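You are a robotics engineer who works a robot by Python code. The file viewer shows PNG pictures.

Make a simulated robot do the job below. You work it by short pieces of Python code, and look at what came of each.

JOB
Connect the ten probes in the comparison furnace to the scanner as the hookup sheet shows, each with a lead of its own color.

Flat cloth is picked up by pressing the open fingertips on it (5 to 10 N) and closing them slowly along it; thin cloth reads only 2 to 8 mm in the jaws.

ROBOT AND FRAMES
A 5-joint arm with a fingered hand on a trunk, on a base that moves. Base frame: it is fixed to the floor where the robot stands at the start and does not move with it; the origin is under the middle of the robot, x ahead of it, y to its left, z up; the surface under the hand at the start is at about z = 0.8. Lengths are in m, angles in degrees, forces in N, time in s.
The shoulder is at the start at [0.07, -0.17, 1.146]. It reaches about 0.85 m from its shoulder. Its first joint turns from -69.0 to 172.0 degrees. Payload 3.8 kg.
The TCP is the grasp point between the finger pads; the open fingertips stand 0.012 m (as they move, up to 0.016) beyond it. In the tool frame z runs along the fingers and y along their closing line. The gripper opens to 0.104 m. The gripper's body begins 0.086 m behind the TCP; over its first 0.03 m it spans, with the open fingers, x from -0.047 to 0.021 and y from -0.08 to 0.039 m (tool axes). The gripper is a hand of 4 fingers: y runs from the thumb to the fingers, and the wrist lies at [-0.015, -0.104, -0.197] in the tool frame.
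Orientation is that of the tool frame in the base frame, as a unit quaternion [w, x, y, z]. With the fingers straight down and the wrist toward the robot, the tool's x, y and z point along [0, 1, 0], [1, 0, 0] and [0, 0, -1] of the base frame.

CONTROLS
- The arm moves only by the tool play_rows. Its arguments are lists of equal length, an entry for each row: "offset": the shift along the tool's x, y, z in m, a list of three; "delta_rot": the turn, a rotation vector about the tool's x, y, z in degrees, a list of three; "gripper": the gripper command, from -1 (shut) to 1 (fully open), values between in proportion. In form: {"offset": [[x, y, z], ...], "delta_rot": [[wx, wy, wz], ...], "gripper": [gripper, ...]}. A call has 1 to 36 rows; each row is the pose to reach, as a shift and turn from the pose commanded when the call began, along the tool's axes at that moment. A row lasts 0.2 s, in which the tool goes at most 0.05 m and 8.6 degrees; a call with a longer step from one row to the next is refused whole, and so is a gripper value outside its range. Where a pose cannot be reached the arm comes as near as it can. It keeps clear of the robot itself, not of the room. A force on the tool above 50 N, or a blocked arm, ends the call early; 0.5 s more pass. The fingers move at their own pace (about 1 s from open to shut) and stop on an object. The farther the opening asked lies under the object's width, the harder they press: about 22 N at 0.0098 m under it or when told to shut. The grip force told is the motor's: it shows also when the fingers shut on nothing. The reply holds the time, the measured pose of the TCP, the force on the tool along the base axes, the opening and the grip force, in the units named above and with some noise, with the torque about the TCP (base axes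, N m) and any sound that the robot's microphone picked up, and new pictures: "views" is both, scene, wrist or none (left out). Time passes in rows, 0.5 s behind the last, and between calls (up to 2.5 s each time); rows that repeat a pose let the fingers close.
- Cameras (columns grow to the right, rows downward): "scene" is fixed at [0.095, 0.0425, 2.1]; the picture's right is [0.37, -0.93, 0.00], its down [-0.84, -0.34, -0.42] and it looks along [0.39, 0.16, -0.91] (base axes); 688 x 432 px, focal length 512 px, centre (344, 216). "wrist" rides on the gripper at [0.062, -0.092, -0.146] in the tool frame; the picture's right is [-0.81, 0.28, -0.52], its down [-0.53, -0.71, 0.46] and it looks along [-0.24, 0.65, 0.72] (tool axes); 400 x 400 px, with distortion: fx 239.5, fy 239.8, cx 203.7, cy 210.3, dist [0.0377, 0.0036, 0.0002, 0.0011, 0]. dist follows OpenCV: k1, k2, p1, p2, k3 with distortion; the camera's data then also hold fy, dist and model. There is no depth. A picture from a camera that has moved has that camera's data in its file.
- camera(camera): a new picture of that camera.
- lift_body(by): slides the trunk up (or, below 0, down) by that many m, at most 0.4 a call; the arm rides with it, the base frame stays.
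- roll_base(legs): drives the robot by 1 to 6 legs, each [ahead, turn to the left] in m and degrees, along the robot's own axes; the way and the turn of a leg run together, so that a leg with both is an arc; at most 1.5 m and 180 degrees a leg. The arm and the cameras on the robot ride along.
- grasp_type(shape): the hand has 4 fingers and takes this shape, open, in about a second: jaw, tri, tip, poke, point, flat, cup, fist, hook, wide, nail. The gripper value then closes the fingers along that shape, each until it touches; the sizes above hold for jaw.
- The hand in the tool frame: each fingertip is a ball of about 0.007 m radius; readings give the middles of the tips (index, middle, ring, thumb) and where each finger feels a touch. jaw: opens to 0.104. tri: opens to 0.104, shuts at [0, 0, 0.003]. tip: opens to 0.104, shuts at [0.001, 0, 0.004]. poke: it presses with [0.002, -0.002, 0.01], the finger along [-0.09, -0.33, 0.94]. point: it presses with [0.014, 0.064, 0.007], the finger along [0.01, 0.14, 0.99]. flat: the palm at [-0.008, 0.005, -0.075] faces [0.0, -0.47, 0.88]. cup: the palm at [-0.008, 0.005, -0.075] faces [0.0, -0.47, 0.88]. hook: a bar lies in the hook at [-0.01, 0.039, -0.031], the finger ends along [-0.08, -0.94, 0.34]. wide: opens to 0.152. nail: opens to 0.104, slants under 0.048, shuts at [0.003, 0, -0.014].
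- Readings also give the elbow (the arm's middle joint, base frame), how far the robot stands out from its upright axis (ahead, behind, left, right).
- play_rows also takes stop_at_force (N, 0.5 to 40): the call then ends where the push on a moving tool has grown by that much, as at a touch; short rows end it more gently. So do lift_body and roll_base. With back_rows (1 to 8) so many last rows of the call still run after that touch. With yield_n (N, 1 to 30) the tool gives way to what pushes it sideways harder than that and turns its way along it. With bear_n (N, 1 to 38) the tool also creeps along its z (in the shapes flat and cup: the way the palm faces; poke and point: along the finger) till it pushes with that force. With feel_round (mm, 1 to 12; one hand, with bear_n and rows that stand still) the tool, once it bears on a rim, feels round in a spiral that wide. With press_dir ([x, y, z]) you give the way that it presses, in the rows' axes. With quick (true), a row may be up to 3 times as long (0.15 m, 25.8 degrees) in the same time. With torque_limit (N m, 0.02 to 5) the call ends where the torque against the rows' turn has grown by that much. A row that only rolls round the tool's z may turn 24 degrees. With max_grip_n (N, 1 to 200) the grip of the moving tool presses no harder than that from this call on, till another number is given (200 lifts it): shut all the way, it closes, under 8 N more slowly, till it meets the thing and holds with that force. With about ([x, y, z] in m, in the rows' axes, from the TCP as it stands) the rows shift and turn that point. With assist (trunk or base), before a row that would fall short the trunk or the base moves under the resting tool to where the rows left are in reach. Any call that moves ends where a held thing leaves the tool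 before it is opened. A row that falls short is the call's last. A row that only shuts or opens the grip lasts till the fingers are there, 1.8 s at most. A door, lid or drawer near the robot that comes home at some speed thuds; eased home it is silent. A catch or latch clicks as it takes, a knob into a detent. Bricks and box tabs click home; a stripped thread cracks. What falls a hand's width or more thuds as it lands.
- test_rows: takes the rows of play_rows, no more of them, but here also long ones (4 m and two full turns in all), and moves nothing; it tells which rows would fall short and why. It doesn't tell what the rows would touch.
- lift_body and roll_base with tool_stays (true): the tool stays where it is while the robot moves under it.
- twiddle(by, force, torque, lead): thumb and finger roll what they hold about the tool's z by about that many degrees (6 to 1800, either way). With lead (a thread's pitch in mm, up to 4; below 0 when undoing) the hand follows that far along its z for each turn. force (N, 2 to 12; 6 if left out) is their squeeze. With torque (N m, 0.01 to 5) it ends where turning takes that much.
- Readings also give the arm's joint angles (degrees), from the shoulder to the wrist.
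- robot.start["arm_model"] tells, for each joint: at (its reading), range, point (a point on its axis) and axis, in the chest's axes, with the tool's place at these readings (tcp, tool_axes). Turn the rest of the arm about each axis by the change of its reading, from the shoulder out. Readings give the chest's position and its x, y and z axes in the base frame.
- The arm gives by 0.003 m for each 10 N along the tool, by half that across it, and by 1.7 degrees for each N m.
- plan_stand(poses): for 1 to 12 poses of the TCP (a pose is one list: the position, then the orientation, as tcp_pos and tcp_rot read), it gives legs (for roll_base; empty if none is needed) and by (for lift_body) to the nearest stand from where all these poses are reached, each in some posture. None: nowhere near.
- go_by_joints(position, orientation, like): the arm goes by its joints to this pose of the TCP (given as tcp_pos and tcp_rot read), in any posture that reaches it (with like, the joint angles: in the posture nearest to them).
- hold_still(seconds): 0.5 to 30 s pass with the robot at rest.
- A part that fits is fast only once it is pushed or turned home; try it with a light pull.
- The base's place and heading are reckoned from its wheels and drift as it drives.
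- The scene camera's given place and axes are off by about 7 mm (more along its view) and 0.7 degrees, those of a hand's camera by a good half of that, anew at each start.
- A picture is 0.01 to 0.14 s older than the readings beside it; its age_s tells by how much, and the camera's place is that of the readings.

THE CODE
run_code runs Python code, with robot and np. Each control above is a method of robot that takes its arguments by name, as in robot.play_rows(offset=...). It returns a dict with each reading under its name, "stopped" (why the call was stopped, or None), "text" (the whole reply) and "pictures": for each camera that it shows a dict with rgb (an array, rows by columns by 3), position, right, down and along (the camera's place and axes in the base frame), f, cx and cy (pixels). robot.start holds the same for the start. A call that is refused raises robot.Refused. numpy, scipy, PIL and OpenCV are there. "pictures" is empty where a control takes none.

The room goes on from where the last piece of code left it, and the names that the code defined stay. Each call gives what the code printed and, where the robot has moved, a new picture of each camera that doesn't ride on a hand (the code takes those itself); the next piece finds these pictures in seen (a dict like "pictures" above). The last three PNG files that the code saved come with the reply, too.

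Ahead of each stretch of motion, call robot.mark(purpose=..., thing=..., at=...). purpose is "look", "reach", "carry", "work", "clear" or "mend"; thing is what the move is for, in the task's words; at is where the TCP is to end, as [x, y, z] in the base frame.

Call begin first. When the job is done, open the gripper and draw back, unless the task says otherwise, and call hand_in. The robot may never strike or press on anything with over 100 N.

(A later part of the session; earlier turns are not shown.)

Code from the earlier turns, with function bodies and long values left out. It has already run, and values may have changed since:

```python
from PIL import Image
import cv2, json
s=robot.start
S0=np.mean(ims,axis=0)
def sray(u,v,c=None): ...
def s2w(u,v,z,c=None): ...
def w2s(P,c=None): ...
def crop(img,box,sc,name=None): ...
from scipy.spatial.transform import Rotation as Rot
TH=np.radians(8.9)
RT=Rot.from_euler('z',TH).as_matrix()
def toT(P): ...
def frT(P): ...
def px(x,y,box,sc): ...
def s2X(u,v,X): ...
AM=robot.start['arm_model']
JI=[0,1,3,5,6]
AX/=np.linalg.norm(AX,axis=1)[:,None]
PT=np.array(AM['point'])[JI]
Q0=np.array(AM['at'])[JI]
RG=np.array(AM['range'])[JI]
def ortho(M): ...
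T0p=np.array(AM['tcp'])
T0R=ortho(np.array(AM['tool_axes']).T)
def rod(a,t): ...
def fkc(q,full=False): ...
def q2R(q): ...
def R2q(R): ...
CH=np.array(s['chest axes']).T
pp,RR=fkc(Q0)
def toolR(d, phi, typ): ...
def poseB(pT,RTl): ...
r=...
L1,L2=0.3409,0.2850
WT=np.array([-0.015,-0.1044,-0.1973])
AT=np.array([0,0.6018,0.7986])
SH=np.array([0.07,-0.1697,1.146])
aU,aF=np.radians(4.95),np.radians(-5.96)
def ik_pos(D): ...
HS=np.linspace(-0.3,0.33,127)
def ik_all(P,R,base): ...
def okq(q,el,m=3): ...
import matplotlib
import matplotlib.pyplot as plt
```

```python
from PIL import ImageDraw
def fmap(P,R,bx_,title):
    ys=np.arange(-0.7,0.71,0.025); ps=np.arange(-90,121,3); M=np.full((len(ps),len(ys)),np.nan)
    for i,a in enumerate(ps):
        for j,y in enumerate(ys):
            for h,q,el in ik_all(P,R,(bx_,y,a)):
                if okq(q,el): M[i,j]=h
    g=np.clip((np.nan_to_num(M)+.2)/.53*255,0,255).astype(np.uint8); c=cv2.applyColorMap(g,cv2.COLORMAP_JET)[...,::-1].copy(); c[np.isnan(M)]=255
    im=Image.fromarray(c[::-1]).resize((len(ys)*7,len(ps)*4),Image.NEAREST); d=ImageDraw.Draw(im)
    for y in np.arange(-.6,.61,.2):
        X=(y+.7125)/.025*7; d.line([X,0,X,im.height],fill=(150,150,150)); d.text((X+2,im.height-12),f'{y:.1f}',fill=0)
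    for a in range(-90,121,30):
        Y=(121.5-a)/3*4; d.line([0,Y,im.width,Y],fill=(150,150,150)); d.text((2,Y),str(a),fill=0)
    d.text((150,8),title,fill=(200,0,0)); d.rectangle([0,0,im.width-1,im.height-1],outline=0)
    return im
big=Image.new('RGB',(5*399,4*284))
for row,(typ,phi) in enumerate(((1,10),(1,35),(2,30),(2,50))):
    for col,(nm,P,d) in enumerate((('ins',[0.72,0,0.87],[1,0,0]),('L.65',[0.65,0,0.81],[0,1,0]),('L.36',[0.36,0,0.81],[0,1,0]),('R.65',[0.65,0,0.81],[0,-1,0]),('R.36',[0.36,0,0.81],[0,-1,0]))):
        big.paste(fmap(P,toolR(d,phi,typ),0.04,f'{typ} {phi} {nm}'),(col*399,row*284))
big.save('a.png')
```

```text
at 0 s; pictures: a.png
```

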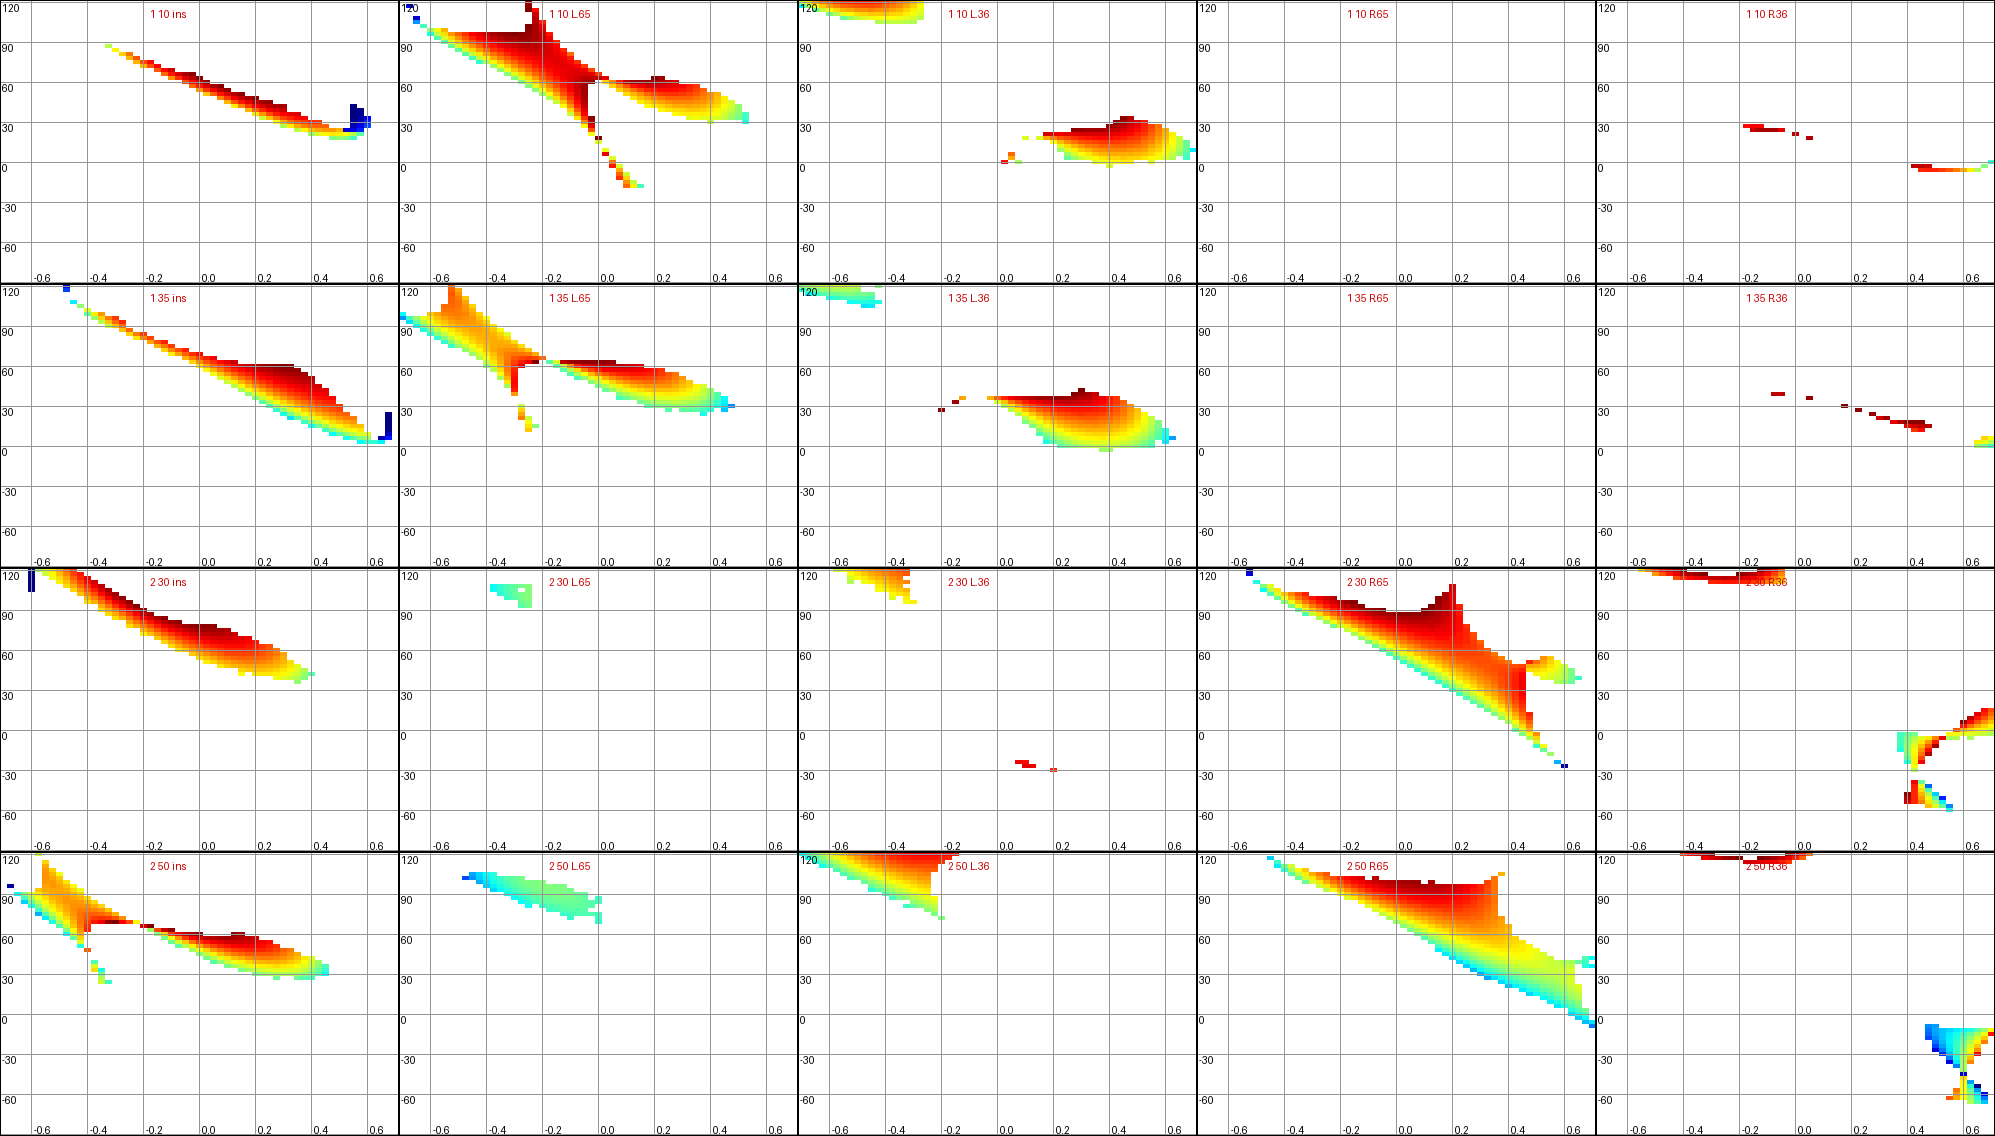

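```python
LOG=[]; WP=[]
def rec(r):
    global last
    if 'tcp_pos' in r:
        last=r; LOG.append({k:v for k,v in r.items() if k not in('pictures',)})
    return r
rec(robot.start)
def wpic(n=4):
    ps=[robot.camera(camera='wrist')['pictures']['wrist'] for i in range(n)]
    o=dict(ps[-1]); o['rgb']=np.mean([p_['rgb'] for p_ in ps],axis=0)
    for k in('position','right','down','along'): o[k]=np.mean([p_[k] for p_ in ps],axis=0)
    o['sd']=np.std([p_['position'] for p_ in ps],axis=0); o['read']=LOG[-1]
    WP.append(o); return o
def spic(n=3):
    return np.mean([robot.camera(camera='scene')['pictures']['scene']['rgb'] for i in range(n)],axis=0)
w0=wpic(6); print(w0['sd'],w0['position'])
robot.mark(purpose='reach',thing='right plug of the far blue lead',at=list(map(float,frT([0.672,0.065,0.81]))))
r=rec(robot.lift_body(by=0.22)); print(r['text'])
w1=wpic(4)
r=rec(robot.grasp_type(shape='tip')); print(r['text'])
w2=wpic(4)
crop(w1['rgb'],(0,0,400,400),3,'a.png'); crop(w2['rgb'],(0,0,400,400),3,'b.png')
```

```text
[0. 0. 0.] [ 0.4339 -0.0889  1.049 ]
clock: 3.2
tcp_pos: [0.531, -0.1475, 1.1235]
tcp_rot: [0.001, 0.704, 0.71, 0.011]
wrist_force: [-1.2, 0.1, 0.1]
ft_torque: [-0.01, 0.02, -0.02]
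grip_width: 0.1036
finger_force: 0.0
shape: jaw
fingertips: [[0.0064, 0.0573, 0.0032], [-0.0104, 0.0592, 0.0044], [-0.0277, 0.0594, -0.0004], [0.0, -0.0585, 0.0018]]
joint angles: [27.3, -1.0, 0.0, 129.8, 0.0, -117.8, -0.1]
elbow: [0.2495, -0.1631, 1.0753]
trunk travel left (down, up): [-0.818, 0.122]
robot x, y, heading: [0.0004, 0.0008, 0.0]
stands out: [0.606, 0.271, 0.309, 0.309]
chest position: [0.0346, -0.0005, 1.3684]
chest axes: [[0.9997, 0.0, -0.0254], [0.0, 1.0, 0.0], [0.0254, 0.0, 0.9997]]
clock: 4.2
tcp_pos: [0.5309, -0.1482, 1.1241]
tcp_rot: [0.001, 0.704, 0.71, 0.011]
wrist_force: [1.4, 0.1, -0.3]
ft_torque: [0.03, 0.01, -0.01]
grip_width: 0.0977
finger_force: 0.0
shape: tip
fingertips: [[-0.0001, 0.0584, 0.0015], [-0.0084, -0.0038, -0.046], [-0.0244, -0.0064, -0.0525], [0.0, -0.0585, 0.0018]]
joint angles: [27.3, -1.0, 0.0, 129.8, 0.0, -117.8, -0.1]
elbow: [0.2495, -0.1631, 1.0753]
trunk travel left (down, up): [-0.818, 0.122]
robot x, y, heading: [0.0004, 0.0008, 0.0]
stands out: [0.597, 0.271, 0.309, 0.309]
chest position: [0.0341, -0.0003, 1.3685]
chest axes: [[0.9997, 0.0, -0.0249], [0.0, 1.0, -0.0001], [0.0249, 0.0001, 0.9997]]
at 6 s; pictures: scene, a.png, b.png
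```

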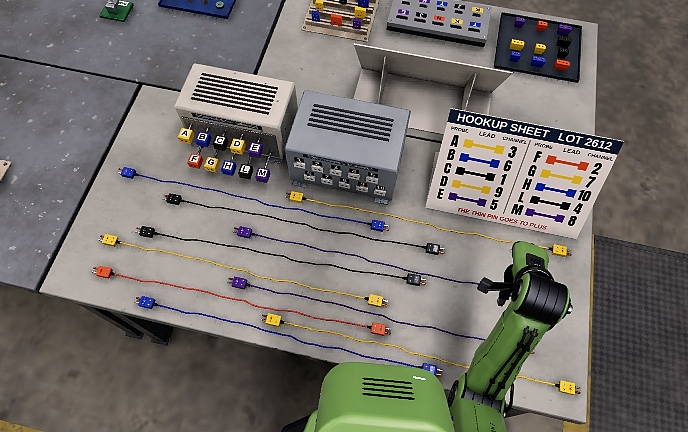

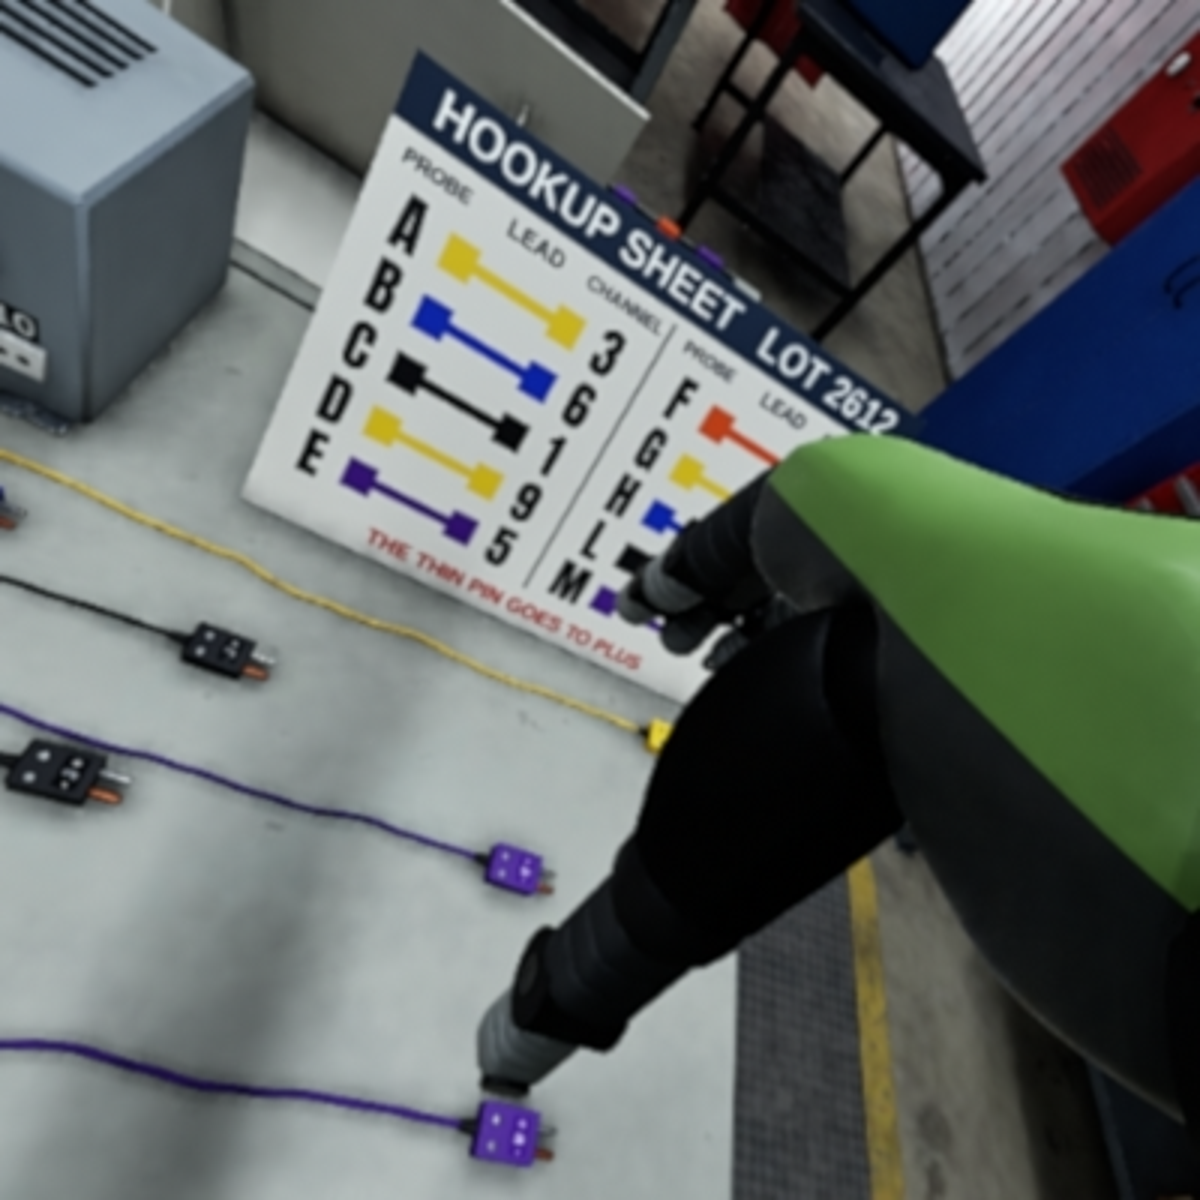

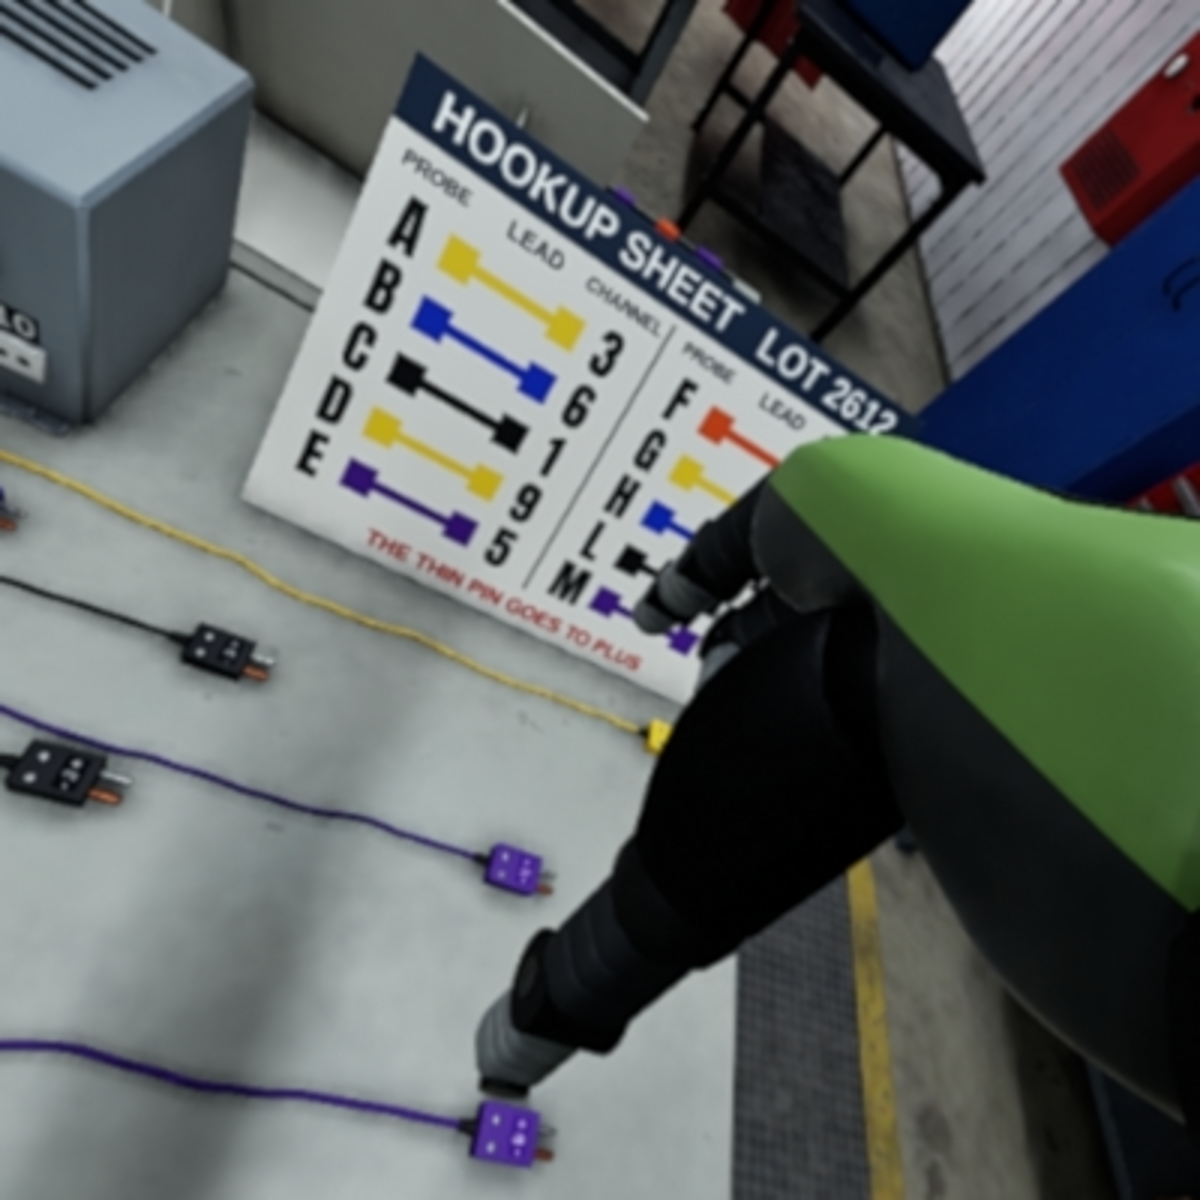

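```python
KW=np.array([[239.5,0,203.7],[0,239.8,210.3],[0,0,1]]); DW=np.array([0.0377,0.0036,0.0002,0.0011,0.])
def camR(c): return ortho(np.stack([c['right'],c['down'],c['along']],1))
def und(uv): 
    q=cv2.undistortPoints(np.asarray(uv,float).reshape(-1,1,2),KW,DW).reshape(-1,2); return np.c_[q,np.ones(len(q))]
def wray(c,uv): return und(uv)@camR(c).T
def w2z(c,uv,z):
    d=wray(c,uv); return c['position']+d*((z-c['position'][2])/d[:,2:3])
def proj(Pc):
    Pc=np.asarray(Pc,float); x=Pc[...,0]/Pc[...,2]; y=Pc[...,1]/Pc[...,2]; r2=x*x+y*y; k=1+DW[0]*r2+DW[1]*r2*r2
    return np.stack([KW[0,0]*(x*k+2*DW[2]*x*y+DW[3]*(r2+2*x*x))+KW[0,2],KW[1,1]*(y*k+DW[2]*(r2+2*y*y)+2*DW[3]*x*y)+KW[1,2]],-1)
def wproj(c,P): return proj((np.asarray(P)-c['position'])@camR(c))
def tri(obs):
    A=np.zeros((3,3)); b=np.zeros(3)
    for c,uv in obs:
        d=wray(c,uv)[0]; d/=np.linalg.norm(d); M=np.eye(3)-np.outer(d,d); A+=M; b+=M@c['position']
    P=np.linalg.solve(A,b); return P,[ (wproj(c,P)-uv).round(2) for c,uv in obs]
f3=lambda x,y:((x+.5)/3-.5,(y+.5)/3-.5)
for nm,a,b in (('k1R screw far',(276,374),(208,636)),('k1R screw near',(265,393),(201,652)),('k2R screw far',(20,493),(43,757)),('p2R screw far',(753,1113),(495,1119)),('p2R screw near',(753,1157),(493,1148)),('sheet corner',(308,218),(242,497))):
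    P,e=tri([(w0,f3(*a)),(w2,f3(*b))]); print(nm,toT(P),e)
Rc=q2R(s['tcp_rot']).T@camR(w0); tc=q2R(s['tcp_rot']).T@(w0['position']-s['tcp_pos']); print(Rc,tc)
print(q2R(last['tcp_rot']).T@camR(w2),q2R(last['tcp_rot']).T@(w2['position']-last['tcp_pos']))
def ortho_view(c,ctr,z,half=0.04,res=0.0001):
    n=int(2*half/res); g=(np.arange(n)-n/2+.5)*res
    X,Y=np.meshgrid(ctr[0]-g,ctr[1]-g,indexing='ij'); P=frT(np.stack([X,Y,0*X+z],-1))
    uv=(wproj(c,P) if 'dist' in c else w2s(P,c)).astype(np.float32)
    return cv2.remap(np.asarray(c['rgb'],np.float32),uv[...,0],uv[...,1],cv2.INTER_CUBIC)
crop(w0['rgb'],(60,105,140,165),16,'a.png'); crop(w0['rgb'],(220,345,300,400),16,'b.png'); crop(w0['rgb'],(0,145,70,205),16,'c.png')
```

```text
k1R screw far [ 0.6548 -0.0912  0.8139] [array([-0.39, -0.14]), array([0.26, 0.05])]
k1R screw near [ 0.6433 -0.0922  0.8131] [array([-0.08, -0.03]), array([0.05, 0.01])]
k2R screw far [ 0.5559 -0.0573  0.815 ] [array([-0.49, -0.01]), array([ 0.28, -0.04])]
p2R screw far [ 0.4459 -0.3474  0.8134] [array([-0.01, -0.12]), array([-0.01,  0.08])]
p2R screw near [ 0.434  -0.3518  0.8085] [array([0.02, 0.36]), array([ 0.03, -0.22])]
sheet corner [ 0.7722 -0.0595  0.8042] [array([0.06, 0.03]), array([-0.04, -0.01])]
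[[-0.811  -0.5319 -0.2437]
 [ 0.2736 -0.713   0.6456]
 [-0.5172  0.4569  0.7237]] [ 0.0614 -0.0929 -0.1453]
[[-0.8097 -0.5342 -0.2428]
 [ 0.2775 -0.7132  0.6437]
 [-0.5171  0.4538  0.7257]] [ 0.0614 -0.0939 -0.146 ]
at 6 s; pictures: a.png, b.png, c.png
```

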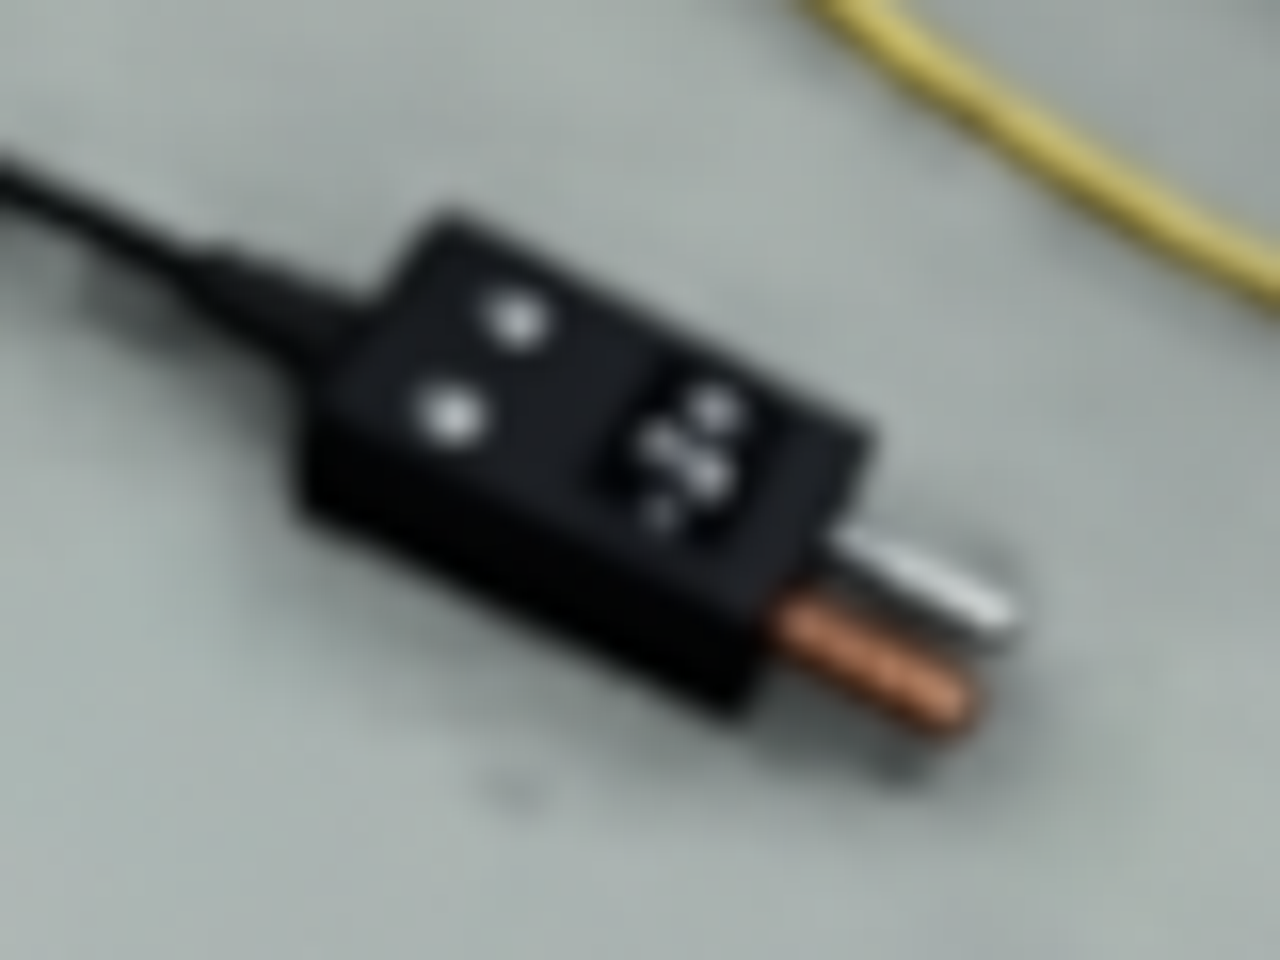

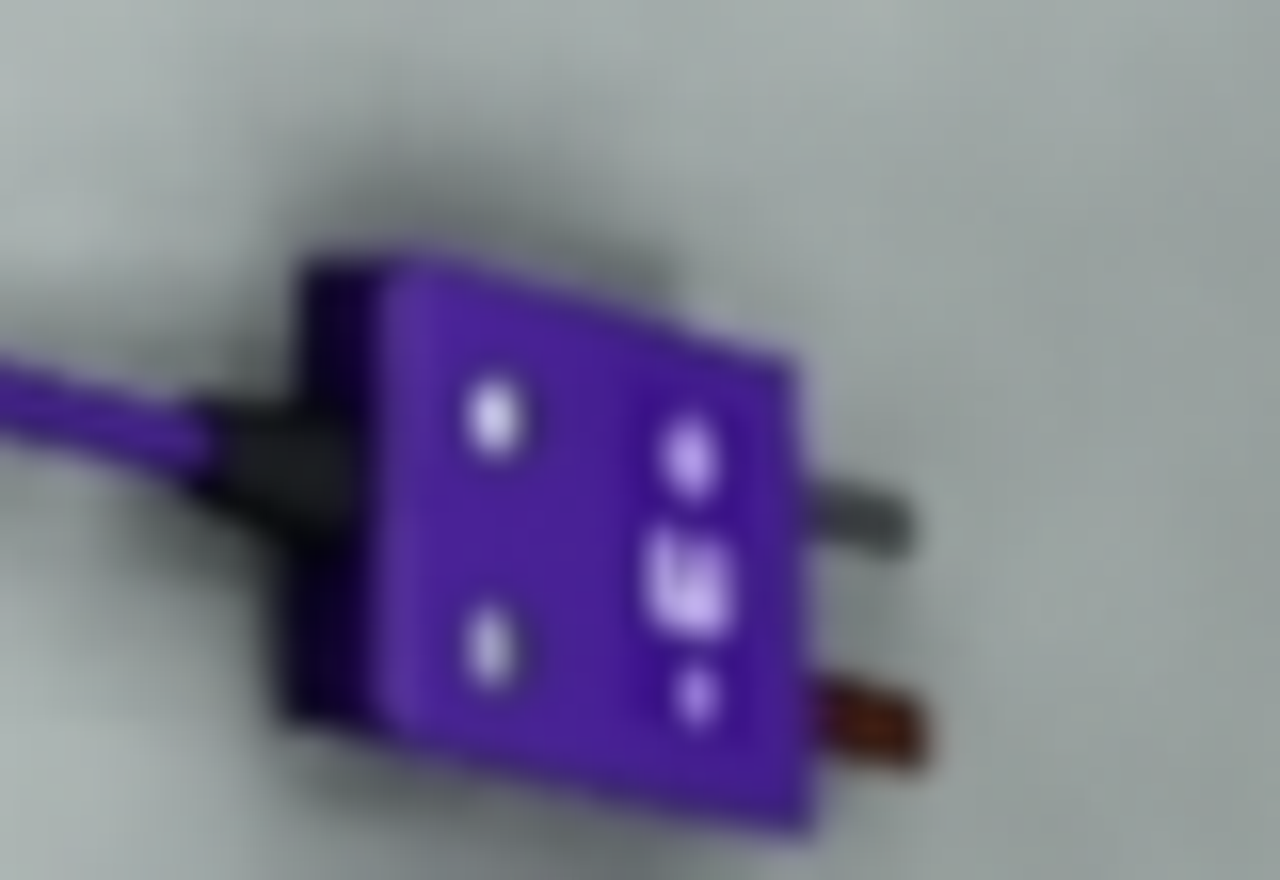

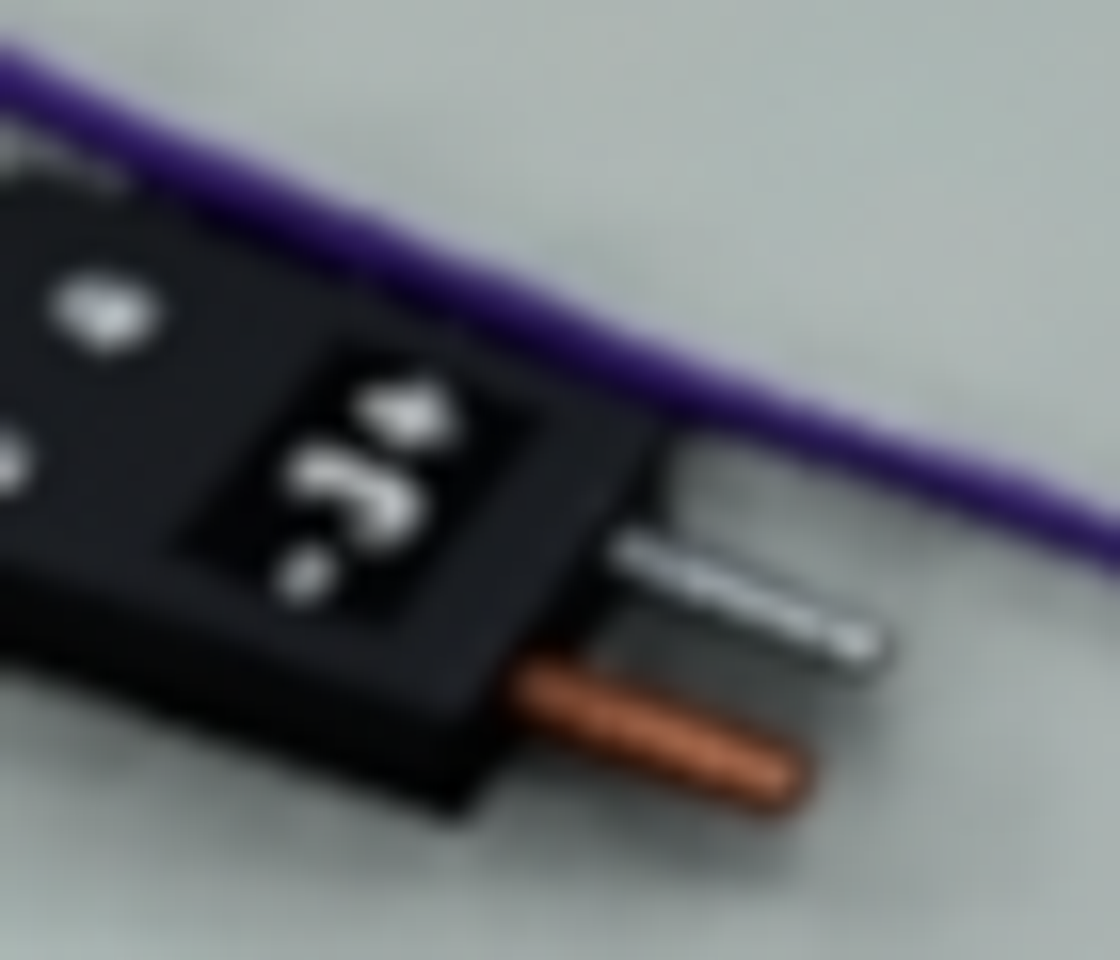

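```python
def resid(P,R,base,h):
    bx_,by_,ps=base; Rb=Rot.from_euler('z',ps,degrees=True).as_matrix()
    W=Rb.T@(np.asarray(P)+R@WT-np.array([bx_,by_,0])); a=Rb.T@R@AT
    q1,q2,q4,e1,e2,n=ik_pos(W-SH-np.array([0,0,h])); return np.degrees(np.arcsin(n@a))
for phi in (30,40,50):
  Rp=toolR([0,-1,0],phi,2); Ri=toolR([1,0,0],phi,2)
  Pp=np.array([0.683,0.06,0.81]); Pi=np.array([0.735,0.071,0.85])
  for by_ in (-0.1,0,0.1,0.2,0.3):
    for ps in (45,52,60,68,76):
        b=(0.06,by_,ps)
        A=[x for x in ik_all(Pp,Rp,b) if okq(x[1],x[2])]; B=[x for x in ik_all(Pi,Ri,b) if okq(x[1],x[2])]
        if A and B:
            h=B[0][0]; r0=resid(Pi,Ri,b,h)
            print(phi,b,'pick h%.2f'%A[0][0],A[0][1].round(0),'ins h%.2f'%h,B[0][1].round(0),'dres/3cm X %.1f Z %.1f'%(resid(Pi+[.03,0,0],Ri,b,h)-r0,resid(Pi+[0,0,.03],Ri,b,h)-r0),'pickZ %.1f'%(resid(Pp+[0,0,.03],Rp,b,A[0][0])-resid(Pp,Rp,b,A[0][0])))
```

```text
30 (0.06, -0.1, 76) pick h0.14 [ -3.  44.  85. -97.  62.] ins h0.20 [-39.  68.  80.  -6.  37.] dres/3cm X 5.2 Z -11.3 pickZ 4.1
30 (0.06, 0, 60) pick h0.03 [   2.   46.  107. -111.   47.] ins h0.13 [-45.  84.  92.  -4.  43.] dres/3cm X 13.3 Z nan pickZ 3.3
30 (0.06, 0, 68) pick h0.16 [-11.  45.  91. -92.  62.] ins h0.21 [-41.  67.  79.   2.  31.] dres/3cm X 6.3 Z -12.1 pickZ 4.6
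30 (0.06, 0, 76) pick h0.24 [-16.  43.  75. -78.  71.] ins h0.28 [-36.  54.  60.  13.  23.] dres/3cm X 5.6 Z -5.6 pickZ 4.7
30 (0.06, 0.1, 52) pick h0.08 [ -7.  47. 106. -98.  48.] ins h0.14 [-45.  83.  88.   5.  36.] dres/3cm X 15.9 Z nan pickZ 4.4
30 (0.06, 0.1, 60) pick h0.17 [-17.  47.  94. -84.  61.] ins h0.20 [-43.  69.  76.  11.  28.] dres/3cm X 8.5 Z -18.9 pickZ 5.0
30 (0.06, 0.1, 68) pick h0.23 [-24.  46.  82. -74.  71.] ins h0.26 [-39.  57.  60.  20.  21.] dres/3cm X 7.0 Z -7.7 pickZ 4.9
30 (0.06, 0.1, 76) pick h0.28 [-27.  43.  69. -63.  78.] ins h0.30 [-33.  48.  38.  33.  17.] dres/3cm X nan Z -7.0 pickZ 4.4
30 (0.06, 0.2, 45) pick h0.12 [-13.  48. 100. -83.  48.] ins h0.13 [-46.  84.  81.  18.  32.] dres/3cm X 21.1 Z nan pickZ 4.7
30 (0.06, 0.2, 52) pick h0.18 [-21.  49.  92. -74.  59.] ins h0.18 [-46.  73.  72.  22.  27.] dres/3cm X 12.6 Z nan pickZ 4.9
30 (0.06, 0.2, 60) pick h0.23 [-28.  49.  82. -65.  69.] ins h0.23 [-43.  62.  58.  30.  21.] dres/3cm X 9.7 Z -11.5 pickZ 4.5
30 (0.06, 0.2, 68) pick h0.26 [-33.  47.  73. -58.  78.] ins h0.27 [-37.  53.  38.  41.  17.] dres/3cm X nan Z -9.3 pickZ 4.1
30 (0.06, 0.3, 45) pick h0.20 [-23.  50.  84. -61.  56.] ins h0.15 [-45.  77.  63.  35.  25.] dres/3cm X 19.2 Z nan pickZ 4.1
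30 (0.06, 0.3, 52) pick h0.22 [-31.  52.  79. -55.  67.] ins h0.18 [-45.  69.  53.  41.  22.] dres/3cm X 15.7 Z -19.6 pickZ 3.9
30 (0.06, 0.3, 60) pick h0.25 [-37.  51.  72. -49.  77.] ins h0.22 [-42.  60.  37.  50.  19.] dres/3cm X nan Z -13.3 pickZ 3.3
40 (0.06, 0, 68) pick h0.07 [  -7.   50.   99. -110.   53.] ins h0.27 [-26.  49.  67.   4.   5.] dres/3cm X 4.3 Z -3.1 pickZ 4.7
40 (0.06, 0.1, 60) pick h0.09 [ -14.   51.  102. -101.   53.] ins h0.25 [-33.  55.  69.  11.   6.] dres/3cm X 5.5 Z -5.5 pickZ 5.8
40 (0.06, 0.1, 68) pick h0.18 [-22.  48.  88. -88.  64.] ins h0.32 [-24.  45.  43.  27.   0.] dres/3cm X 7.6 Z -5.0 pickZ 5.8
40 (0.06, 0.2, 45) pick h0.03 [  -8.   53.  110. -102.   39.] ins h0.15 [-40.  73.  82.  12.  16.] dres/3cm X 11.4 Z nan pickZ 5.2
40 (0.06, 0.2, 52) pick h0.11 [-20.  53. 101. -90.  53.] ins h0.22 [-36.  61.  68.  20.   8.] dres/3cm X 7.8 Z -9.2 pickZ 6.2
40 (0.06, 0.2, 60) pick h0.18 [-28.  52.  89. -80.  64.] ins h0.27 [-32.  52.  49.  31.   4.] dres/3cm X 8.1 Z -7.1 pickZ 6.0
40 (0.06, 0.3, 45) pick h0.13 [-24.  56.  95. -77.  52.] ins h0.18 [-40.  69.  63.  31.  11.] dres/3cm X 12.4 Z -17.4 pickZ 5.9
40 (0.06, 0.3, 52) pick h0.17 [-32.  56.  88. -71.  63.] ins h0.22 [-36.  60.  48.  40.   7.] dres/3cm X 11.9 Z -10.8 pickZ 5.8
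40 (0.06, 0.3, 60) pick h0.21 [-38.  53.  78. -63.  72.] ins h0.25 [-33.  53.  28.  52.   5.] dres/3cm X nan Z -11.5 pickZ 5.1
50 (0.06, 0.2, 52) pick h0.04 [ -17.   58.  108. -105.   45.] ins h0.26 [-25.  49.  56.  26. -11.] dres/3cm X 6.2 Z -5.3 pickZ 7.3
50 (0.06, 0.3, 45) pick h0.06 [-24.  62. 103. -92.  48.] ins h0.21 [-31.  58.  57.  33.  -5.] dres/3cm X 9.0 Z -8.9 pickZ 8.3
50 (0.06, 0.3, 52) pick h0.12 [-32.  59.  94. -84.  58.] ins h0.25 [-25.  51.  35.  46.  -9.] dres/3cm X nan Z -8.9 pickZ 7.9
at 6 s; pictures: none, as the robot has not moved
```

```python
def smap(P,R,bx_,title,dv=np.array([1,0,0.])):
    ys=np.arange(-0.7,0.71,0.025); ps=np.arange(-30,181,3); M=np.full((len(ps),len(ys)),np.nan)
    for i,a in enumerate(ps):
        for j,y in enumerate(ys):
            for h,q,el in ik_all(P,R,(bx_,y,a)):
                if okq(q,el):
                    M[i,j]=(resid(P+dv*.002,R,(bx_,y,a),h)-resid(P-dv*.002,R,(bx_,y,a),h))/.004*.03
    g=np.clip((np.nan_to_num(M)+8)/16*255,0,255).astype(np.uint8); c=cv2.applyColorMap(g,cv2.COLORMAP_JET)[...,::-1].copy(); c[np.isnan(M)]=255
    c[np.abs(np.nan_to_num(M,nan=9))<1]=(0,0,0)
    im=Image.fromarray(c[::-1]).resize((len(ys)*7,len(ps)*4),Image.NEAREST); d=ImageDraw.Draw(im)
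    for y in np.arange(-.6,.61,.2):
        X=(y+.7125)/.025*7; d.line([X,0,X,im.height],fill=(150,150,150)); d.text((X+2,im.height-12),f'{y:.1f}',fill=0)
    for a in range(-30,181,30):
        Y=(181.5-a)/3*4; d.line([0,Y,im.width,Y],fill=(150,150,150)); d.text((2,Y),str(a),fill=0)
    d.text((150,8),title,fill=(200,0,0)); d.rectangle([0,0,im.width-1,im.height-1],outline=0)
    return im
big=Image.new('RGB',(4*399,4*284))
for row,bx_ in enumerate((0.12,0.06,0.0,-0.06)):
    for col,(typ,phi) in enumerate(((1,25),(1,45),(2,35),(2,50))):
        big.paste(smap(np.array([0.73,0,0.86]),toolR([1,0,0],phi,typ),bx_,f'{typ} {phi} bx{bx_}'),(col*399,row*284))
big.save('a.png')
```

```text
at 6 s; pictures: a.png
```

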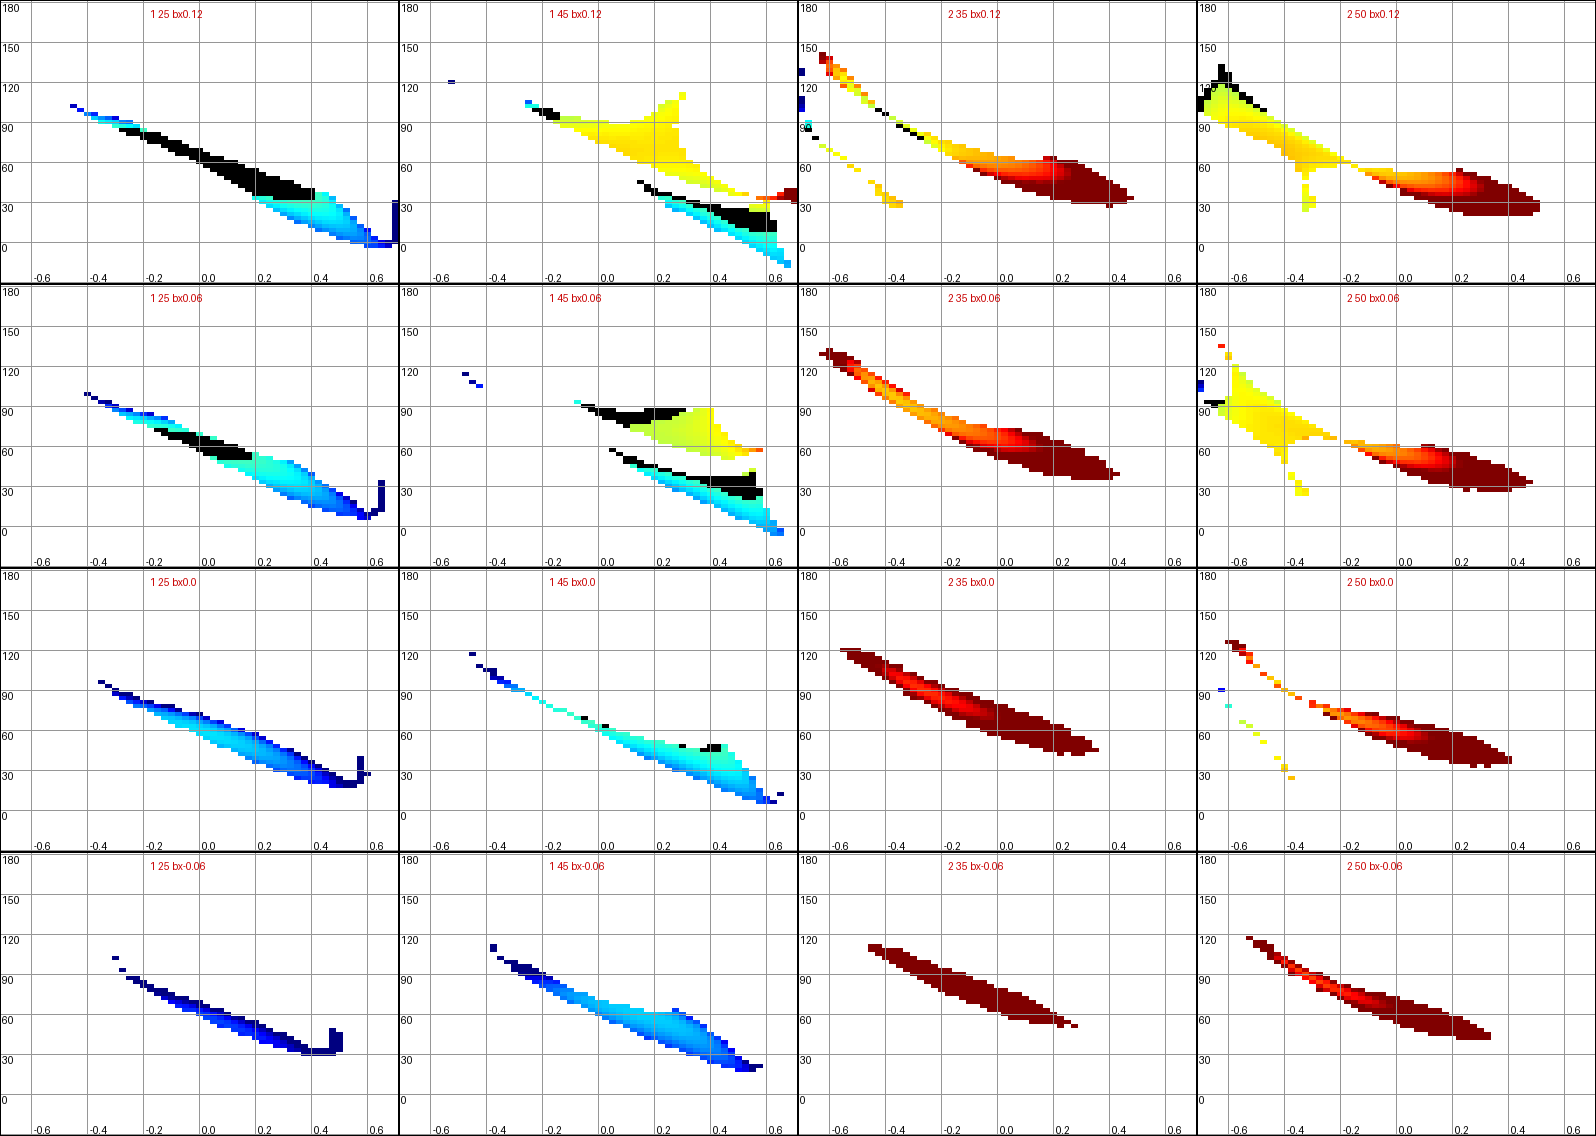

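```python
def base_now(r=None):
    r=r or last; x,y,a=r['robot x, y, heading']; p_=toT([x,y,0]); return np.array([p_[0],p_[1],a-np.degrees(TH)])
def sim_legs(b,legs):
    x,y,a=b; a=np.radians(a); path=[(x,y,np.degrees(a))]
    for d,t in legs:
        t=np.radians(t)
        for i in range(20):
            x+=d/20*np.cos(a+t/40); y+=d/20*np.sin(a+t/40); a+=t/20; path.append((x,y,np.degrees(a)))
    return np.array(path)
legs=[[0,15],[0.09,58]]
print(sim_legs(base_now(),legs)[-1])
r=rec(robot.roll_base(legs=legs)); print(r['text']); print(base_now())
w3=wpic(4); crop(w3['rgb'],(0,0,400,400),3,'a.png')
```

```text
[ 0.0711  0.0503 64.1   ]
clock: 12.1
tcp_pos: [0.3748, 0.517, 1.1242]
tcp_rot: [-0.01, 0.131, 0.991, 0.003]
wrist_force: [0.0, 0.3, 0.5]
ft_torque: [0.03, 0.03, 0.04]
grip_width: 0.0977
finger_force: 0.0
shape: tip
fingertips: [[-0.0001, 0.0584, 0.0015], [-0.0094, -0.0042, -0.0472], [-0.0247, -0.0062, -0.0555], [-0.0005, -0.06, 0.002]]
joint angles: [29.7, -0.6, 0.0, 122.8, 0.0, -115.4, -0.8]
elbow: [0.2953, 0.2663, 1.0821]
trunk travel left (down, up): [-0.816, 0.124]
robot x, y, heading: [0.0582, 0.0588, 74.4]
stands out: [0.593, 0.272, 0.31, 0.312]
chest position: [0.0906, 0.0508, 1.366]
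chest axes: [[0.2743, 0.9616, 0.0002], [-0.9614, 0.2742, 0.0227], [0.0218, -0.0064, 0.9997]]
[ 0.0666  0.0491 65.5   ]
at 14 s; pictures: scene, a.png
```

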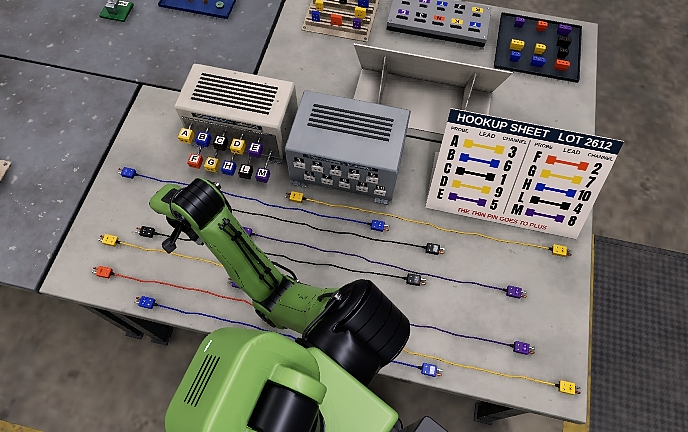

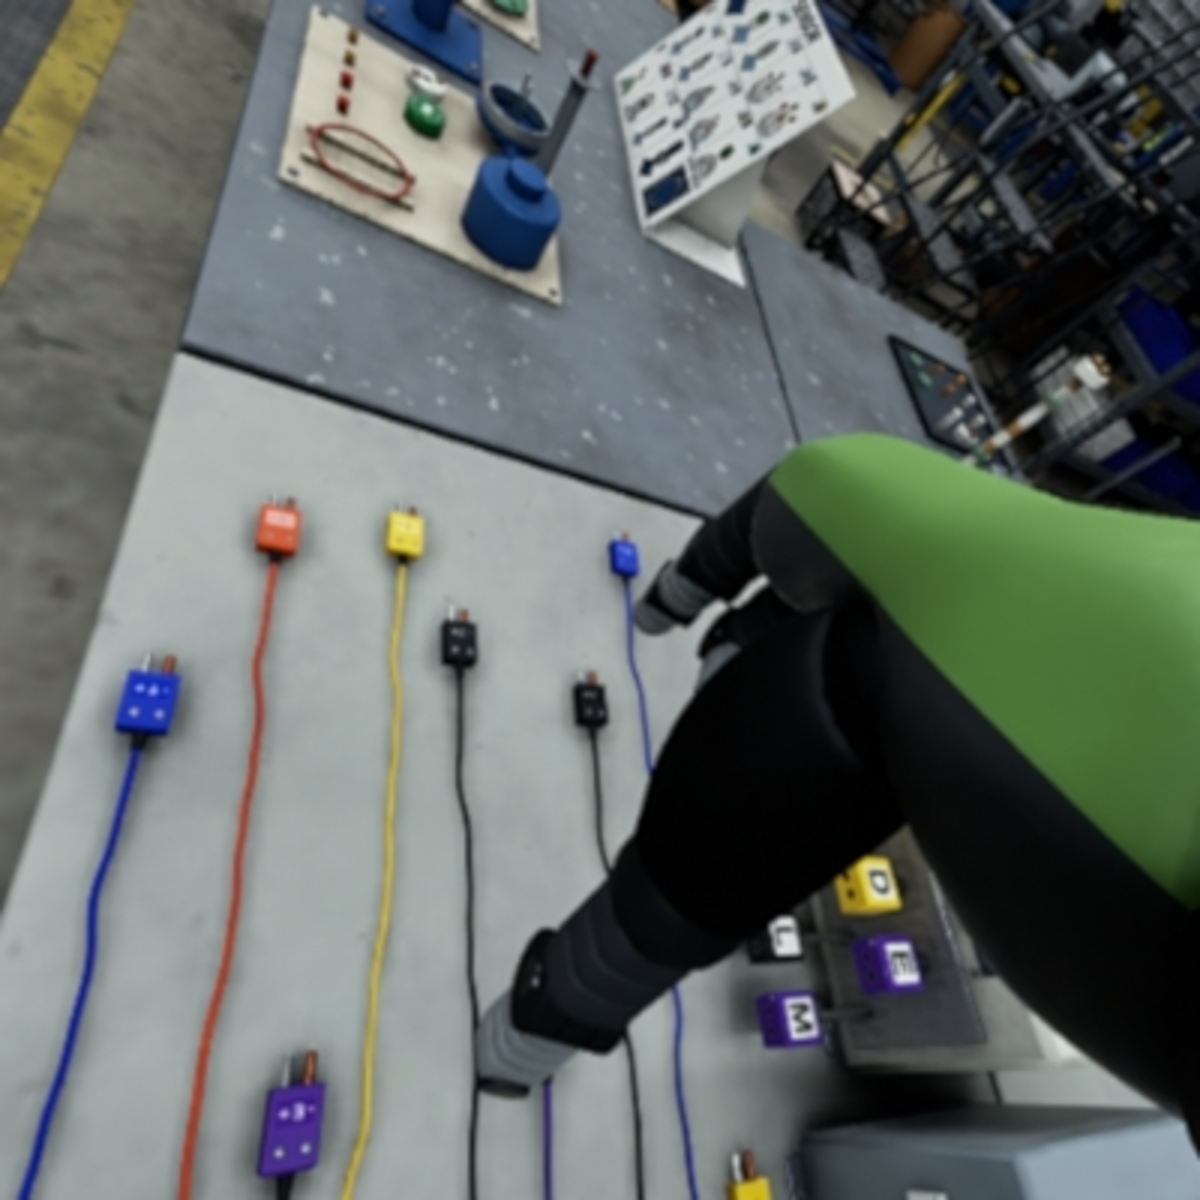

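```python
def chk(r):
    q=np.array(r['joint angles'])[JI]; C=ortho(np.array(r['chest axes']).T); c=np.array(r['chest position'])
    p_,R_,pts,axs=fkc(q,True)
    pm=C.T@(np.array(r['tcp_pos'])-c); Rm=C.T@q2R(r['tcp_rot'])
    print(q,'dp',(pm-p_).round(4),'dR',Rot.from_matrix(Rm@R_.T).as_rotvec(degrees=True).round(2),'delbow',(C.T@(np.array(r['elbow'])-c)-pts[2]).round(4))
for r in LOG: chk(r)
r=rec(robot.hold_still(seconds=0.5)); print(r['text']); chk(r)
```

```text
[  27.6   -0.9  128.5 -117.5   -0.1] dp [ 0.0226  0.0003 -0.0082] dR [-0.02  1.52  0.09] delbow [-0.0003  0.0003  0.0008]
[  27.3   -1.   129.8 -117.8   -0.1] dp [ 0.0236  0.0007 -0.0088] dR [-0.03  1.3  -0.03] delbow [-0.0084  0.0011 -0.0011]
[  27.3   -1.   129.8 -117.8   -0.1] dp [ 0.0238 -0.0002 -0.0085] dR [-0.03  1.32 -0.03] delbow [-0.008   0.001  -0.0013]
[  29.7   -0.6  122.8 -115.4   -0.8] dp [ 0.0232 -0.0003 -0.0073] dR [-0.16  1.36 -0.08] delbow [ 0.0209  0.022  -0.0024]
clock: 16.1
tcp_pos: [0.3732, 0.5174, 1.1241]
tcp_rot: [-0.01, 0.131, 0.991, 0.003]
wrist_force: [-0.4, 0.3, -0.1]
mean force: [-0.2, -0.12, -0.08]
ft_torque: [-0.01, -0.05, -0.01]
grip_width: 0.0977
finger_force: 0.1
shape: tip
fingertips: [[-0.0001, 0.0584, 0.0015], [-0.0094, -0.0042, -0.0472], [-0.0247, -0.0062, -0.0555], [-0.0005, -0.06, 0.002]]
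joint angles: [29.7, -0.6, 0.0, 122.8, 0.0, -115.4, -0.8]
elbow: [0.2953, 0.2663, 1.0821]
trunk travel left (down, up): [-0.816, 0.124]
robot x, y, heading: [0.0582, 0.0588, 74.4]
stands out: [0.593, 0.272, 0.31, 0.312]
chest position: [0.0895, 0.0518, 1.3656]
chest axes: [[0.2743, 0.9616, -0.0003], [-0.9614, 0.2743, 0.0218], [0.021, -0.0057, 0.9998]]
[  29.7   -0.6  122.8 -115.4   -0.8] dp [ 0.0226  0.0003 -0.0069] dR [-0.1   1.34 -0.08] delbow [ 0.0204  0.0209 -0.002 ]
at 16 s; pictures: scene
```

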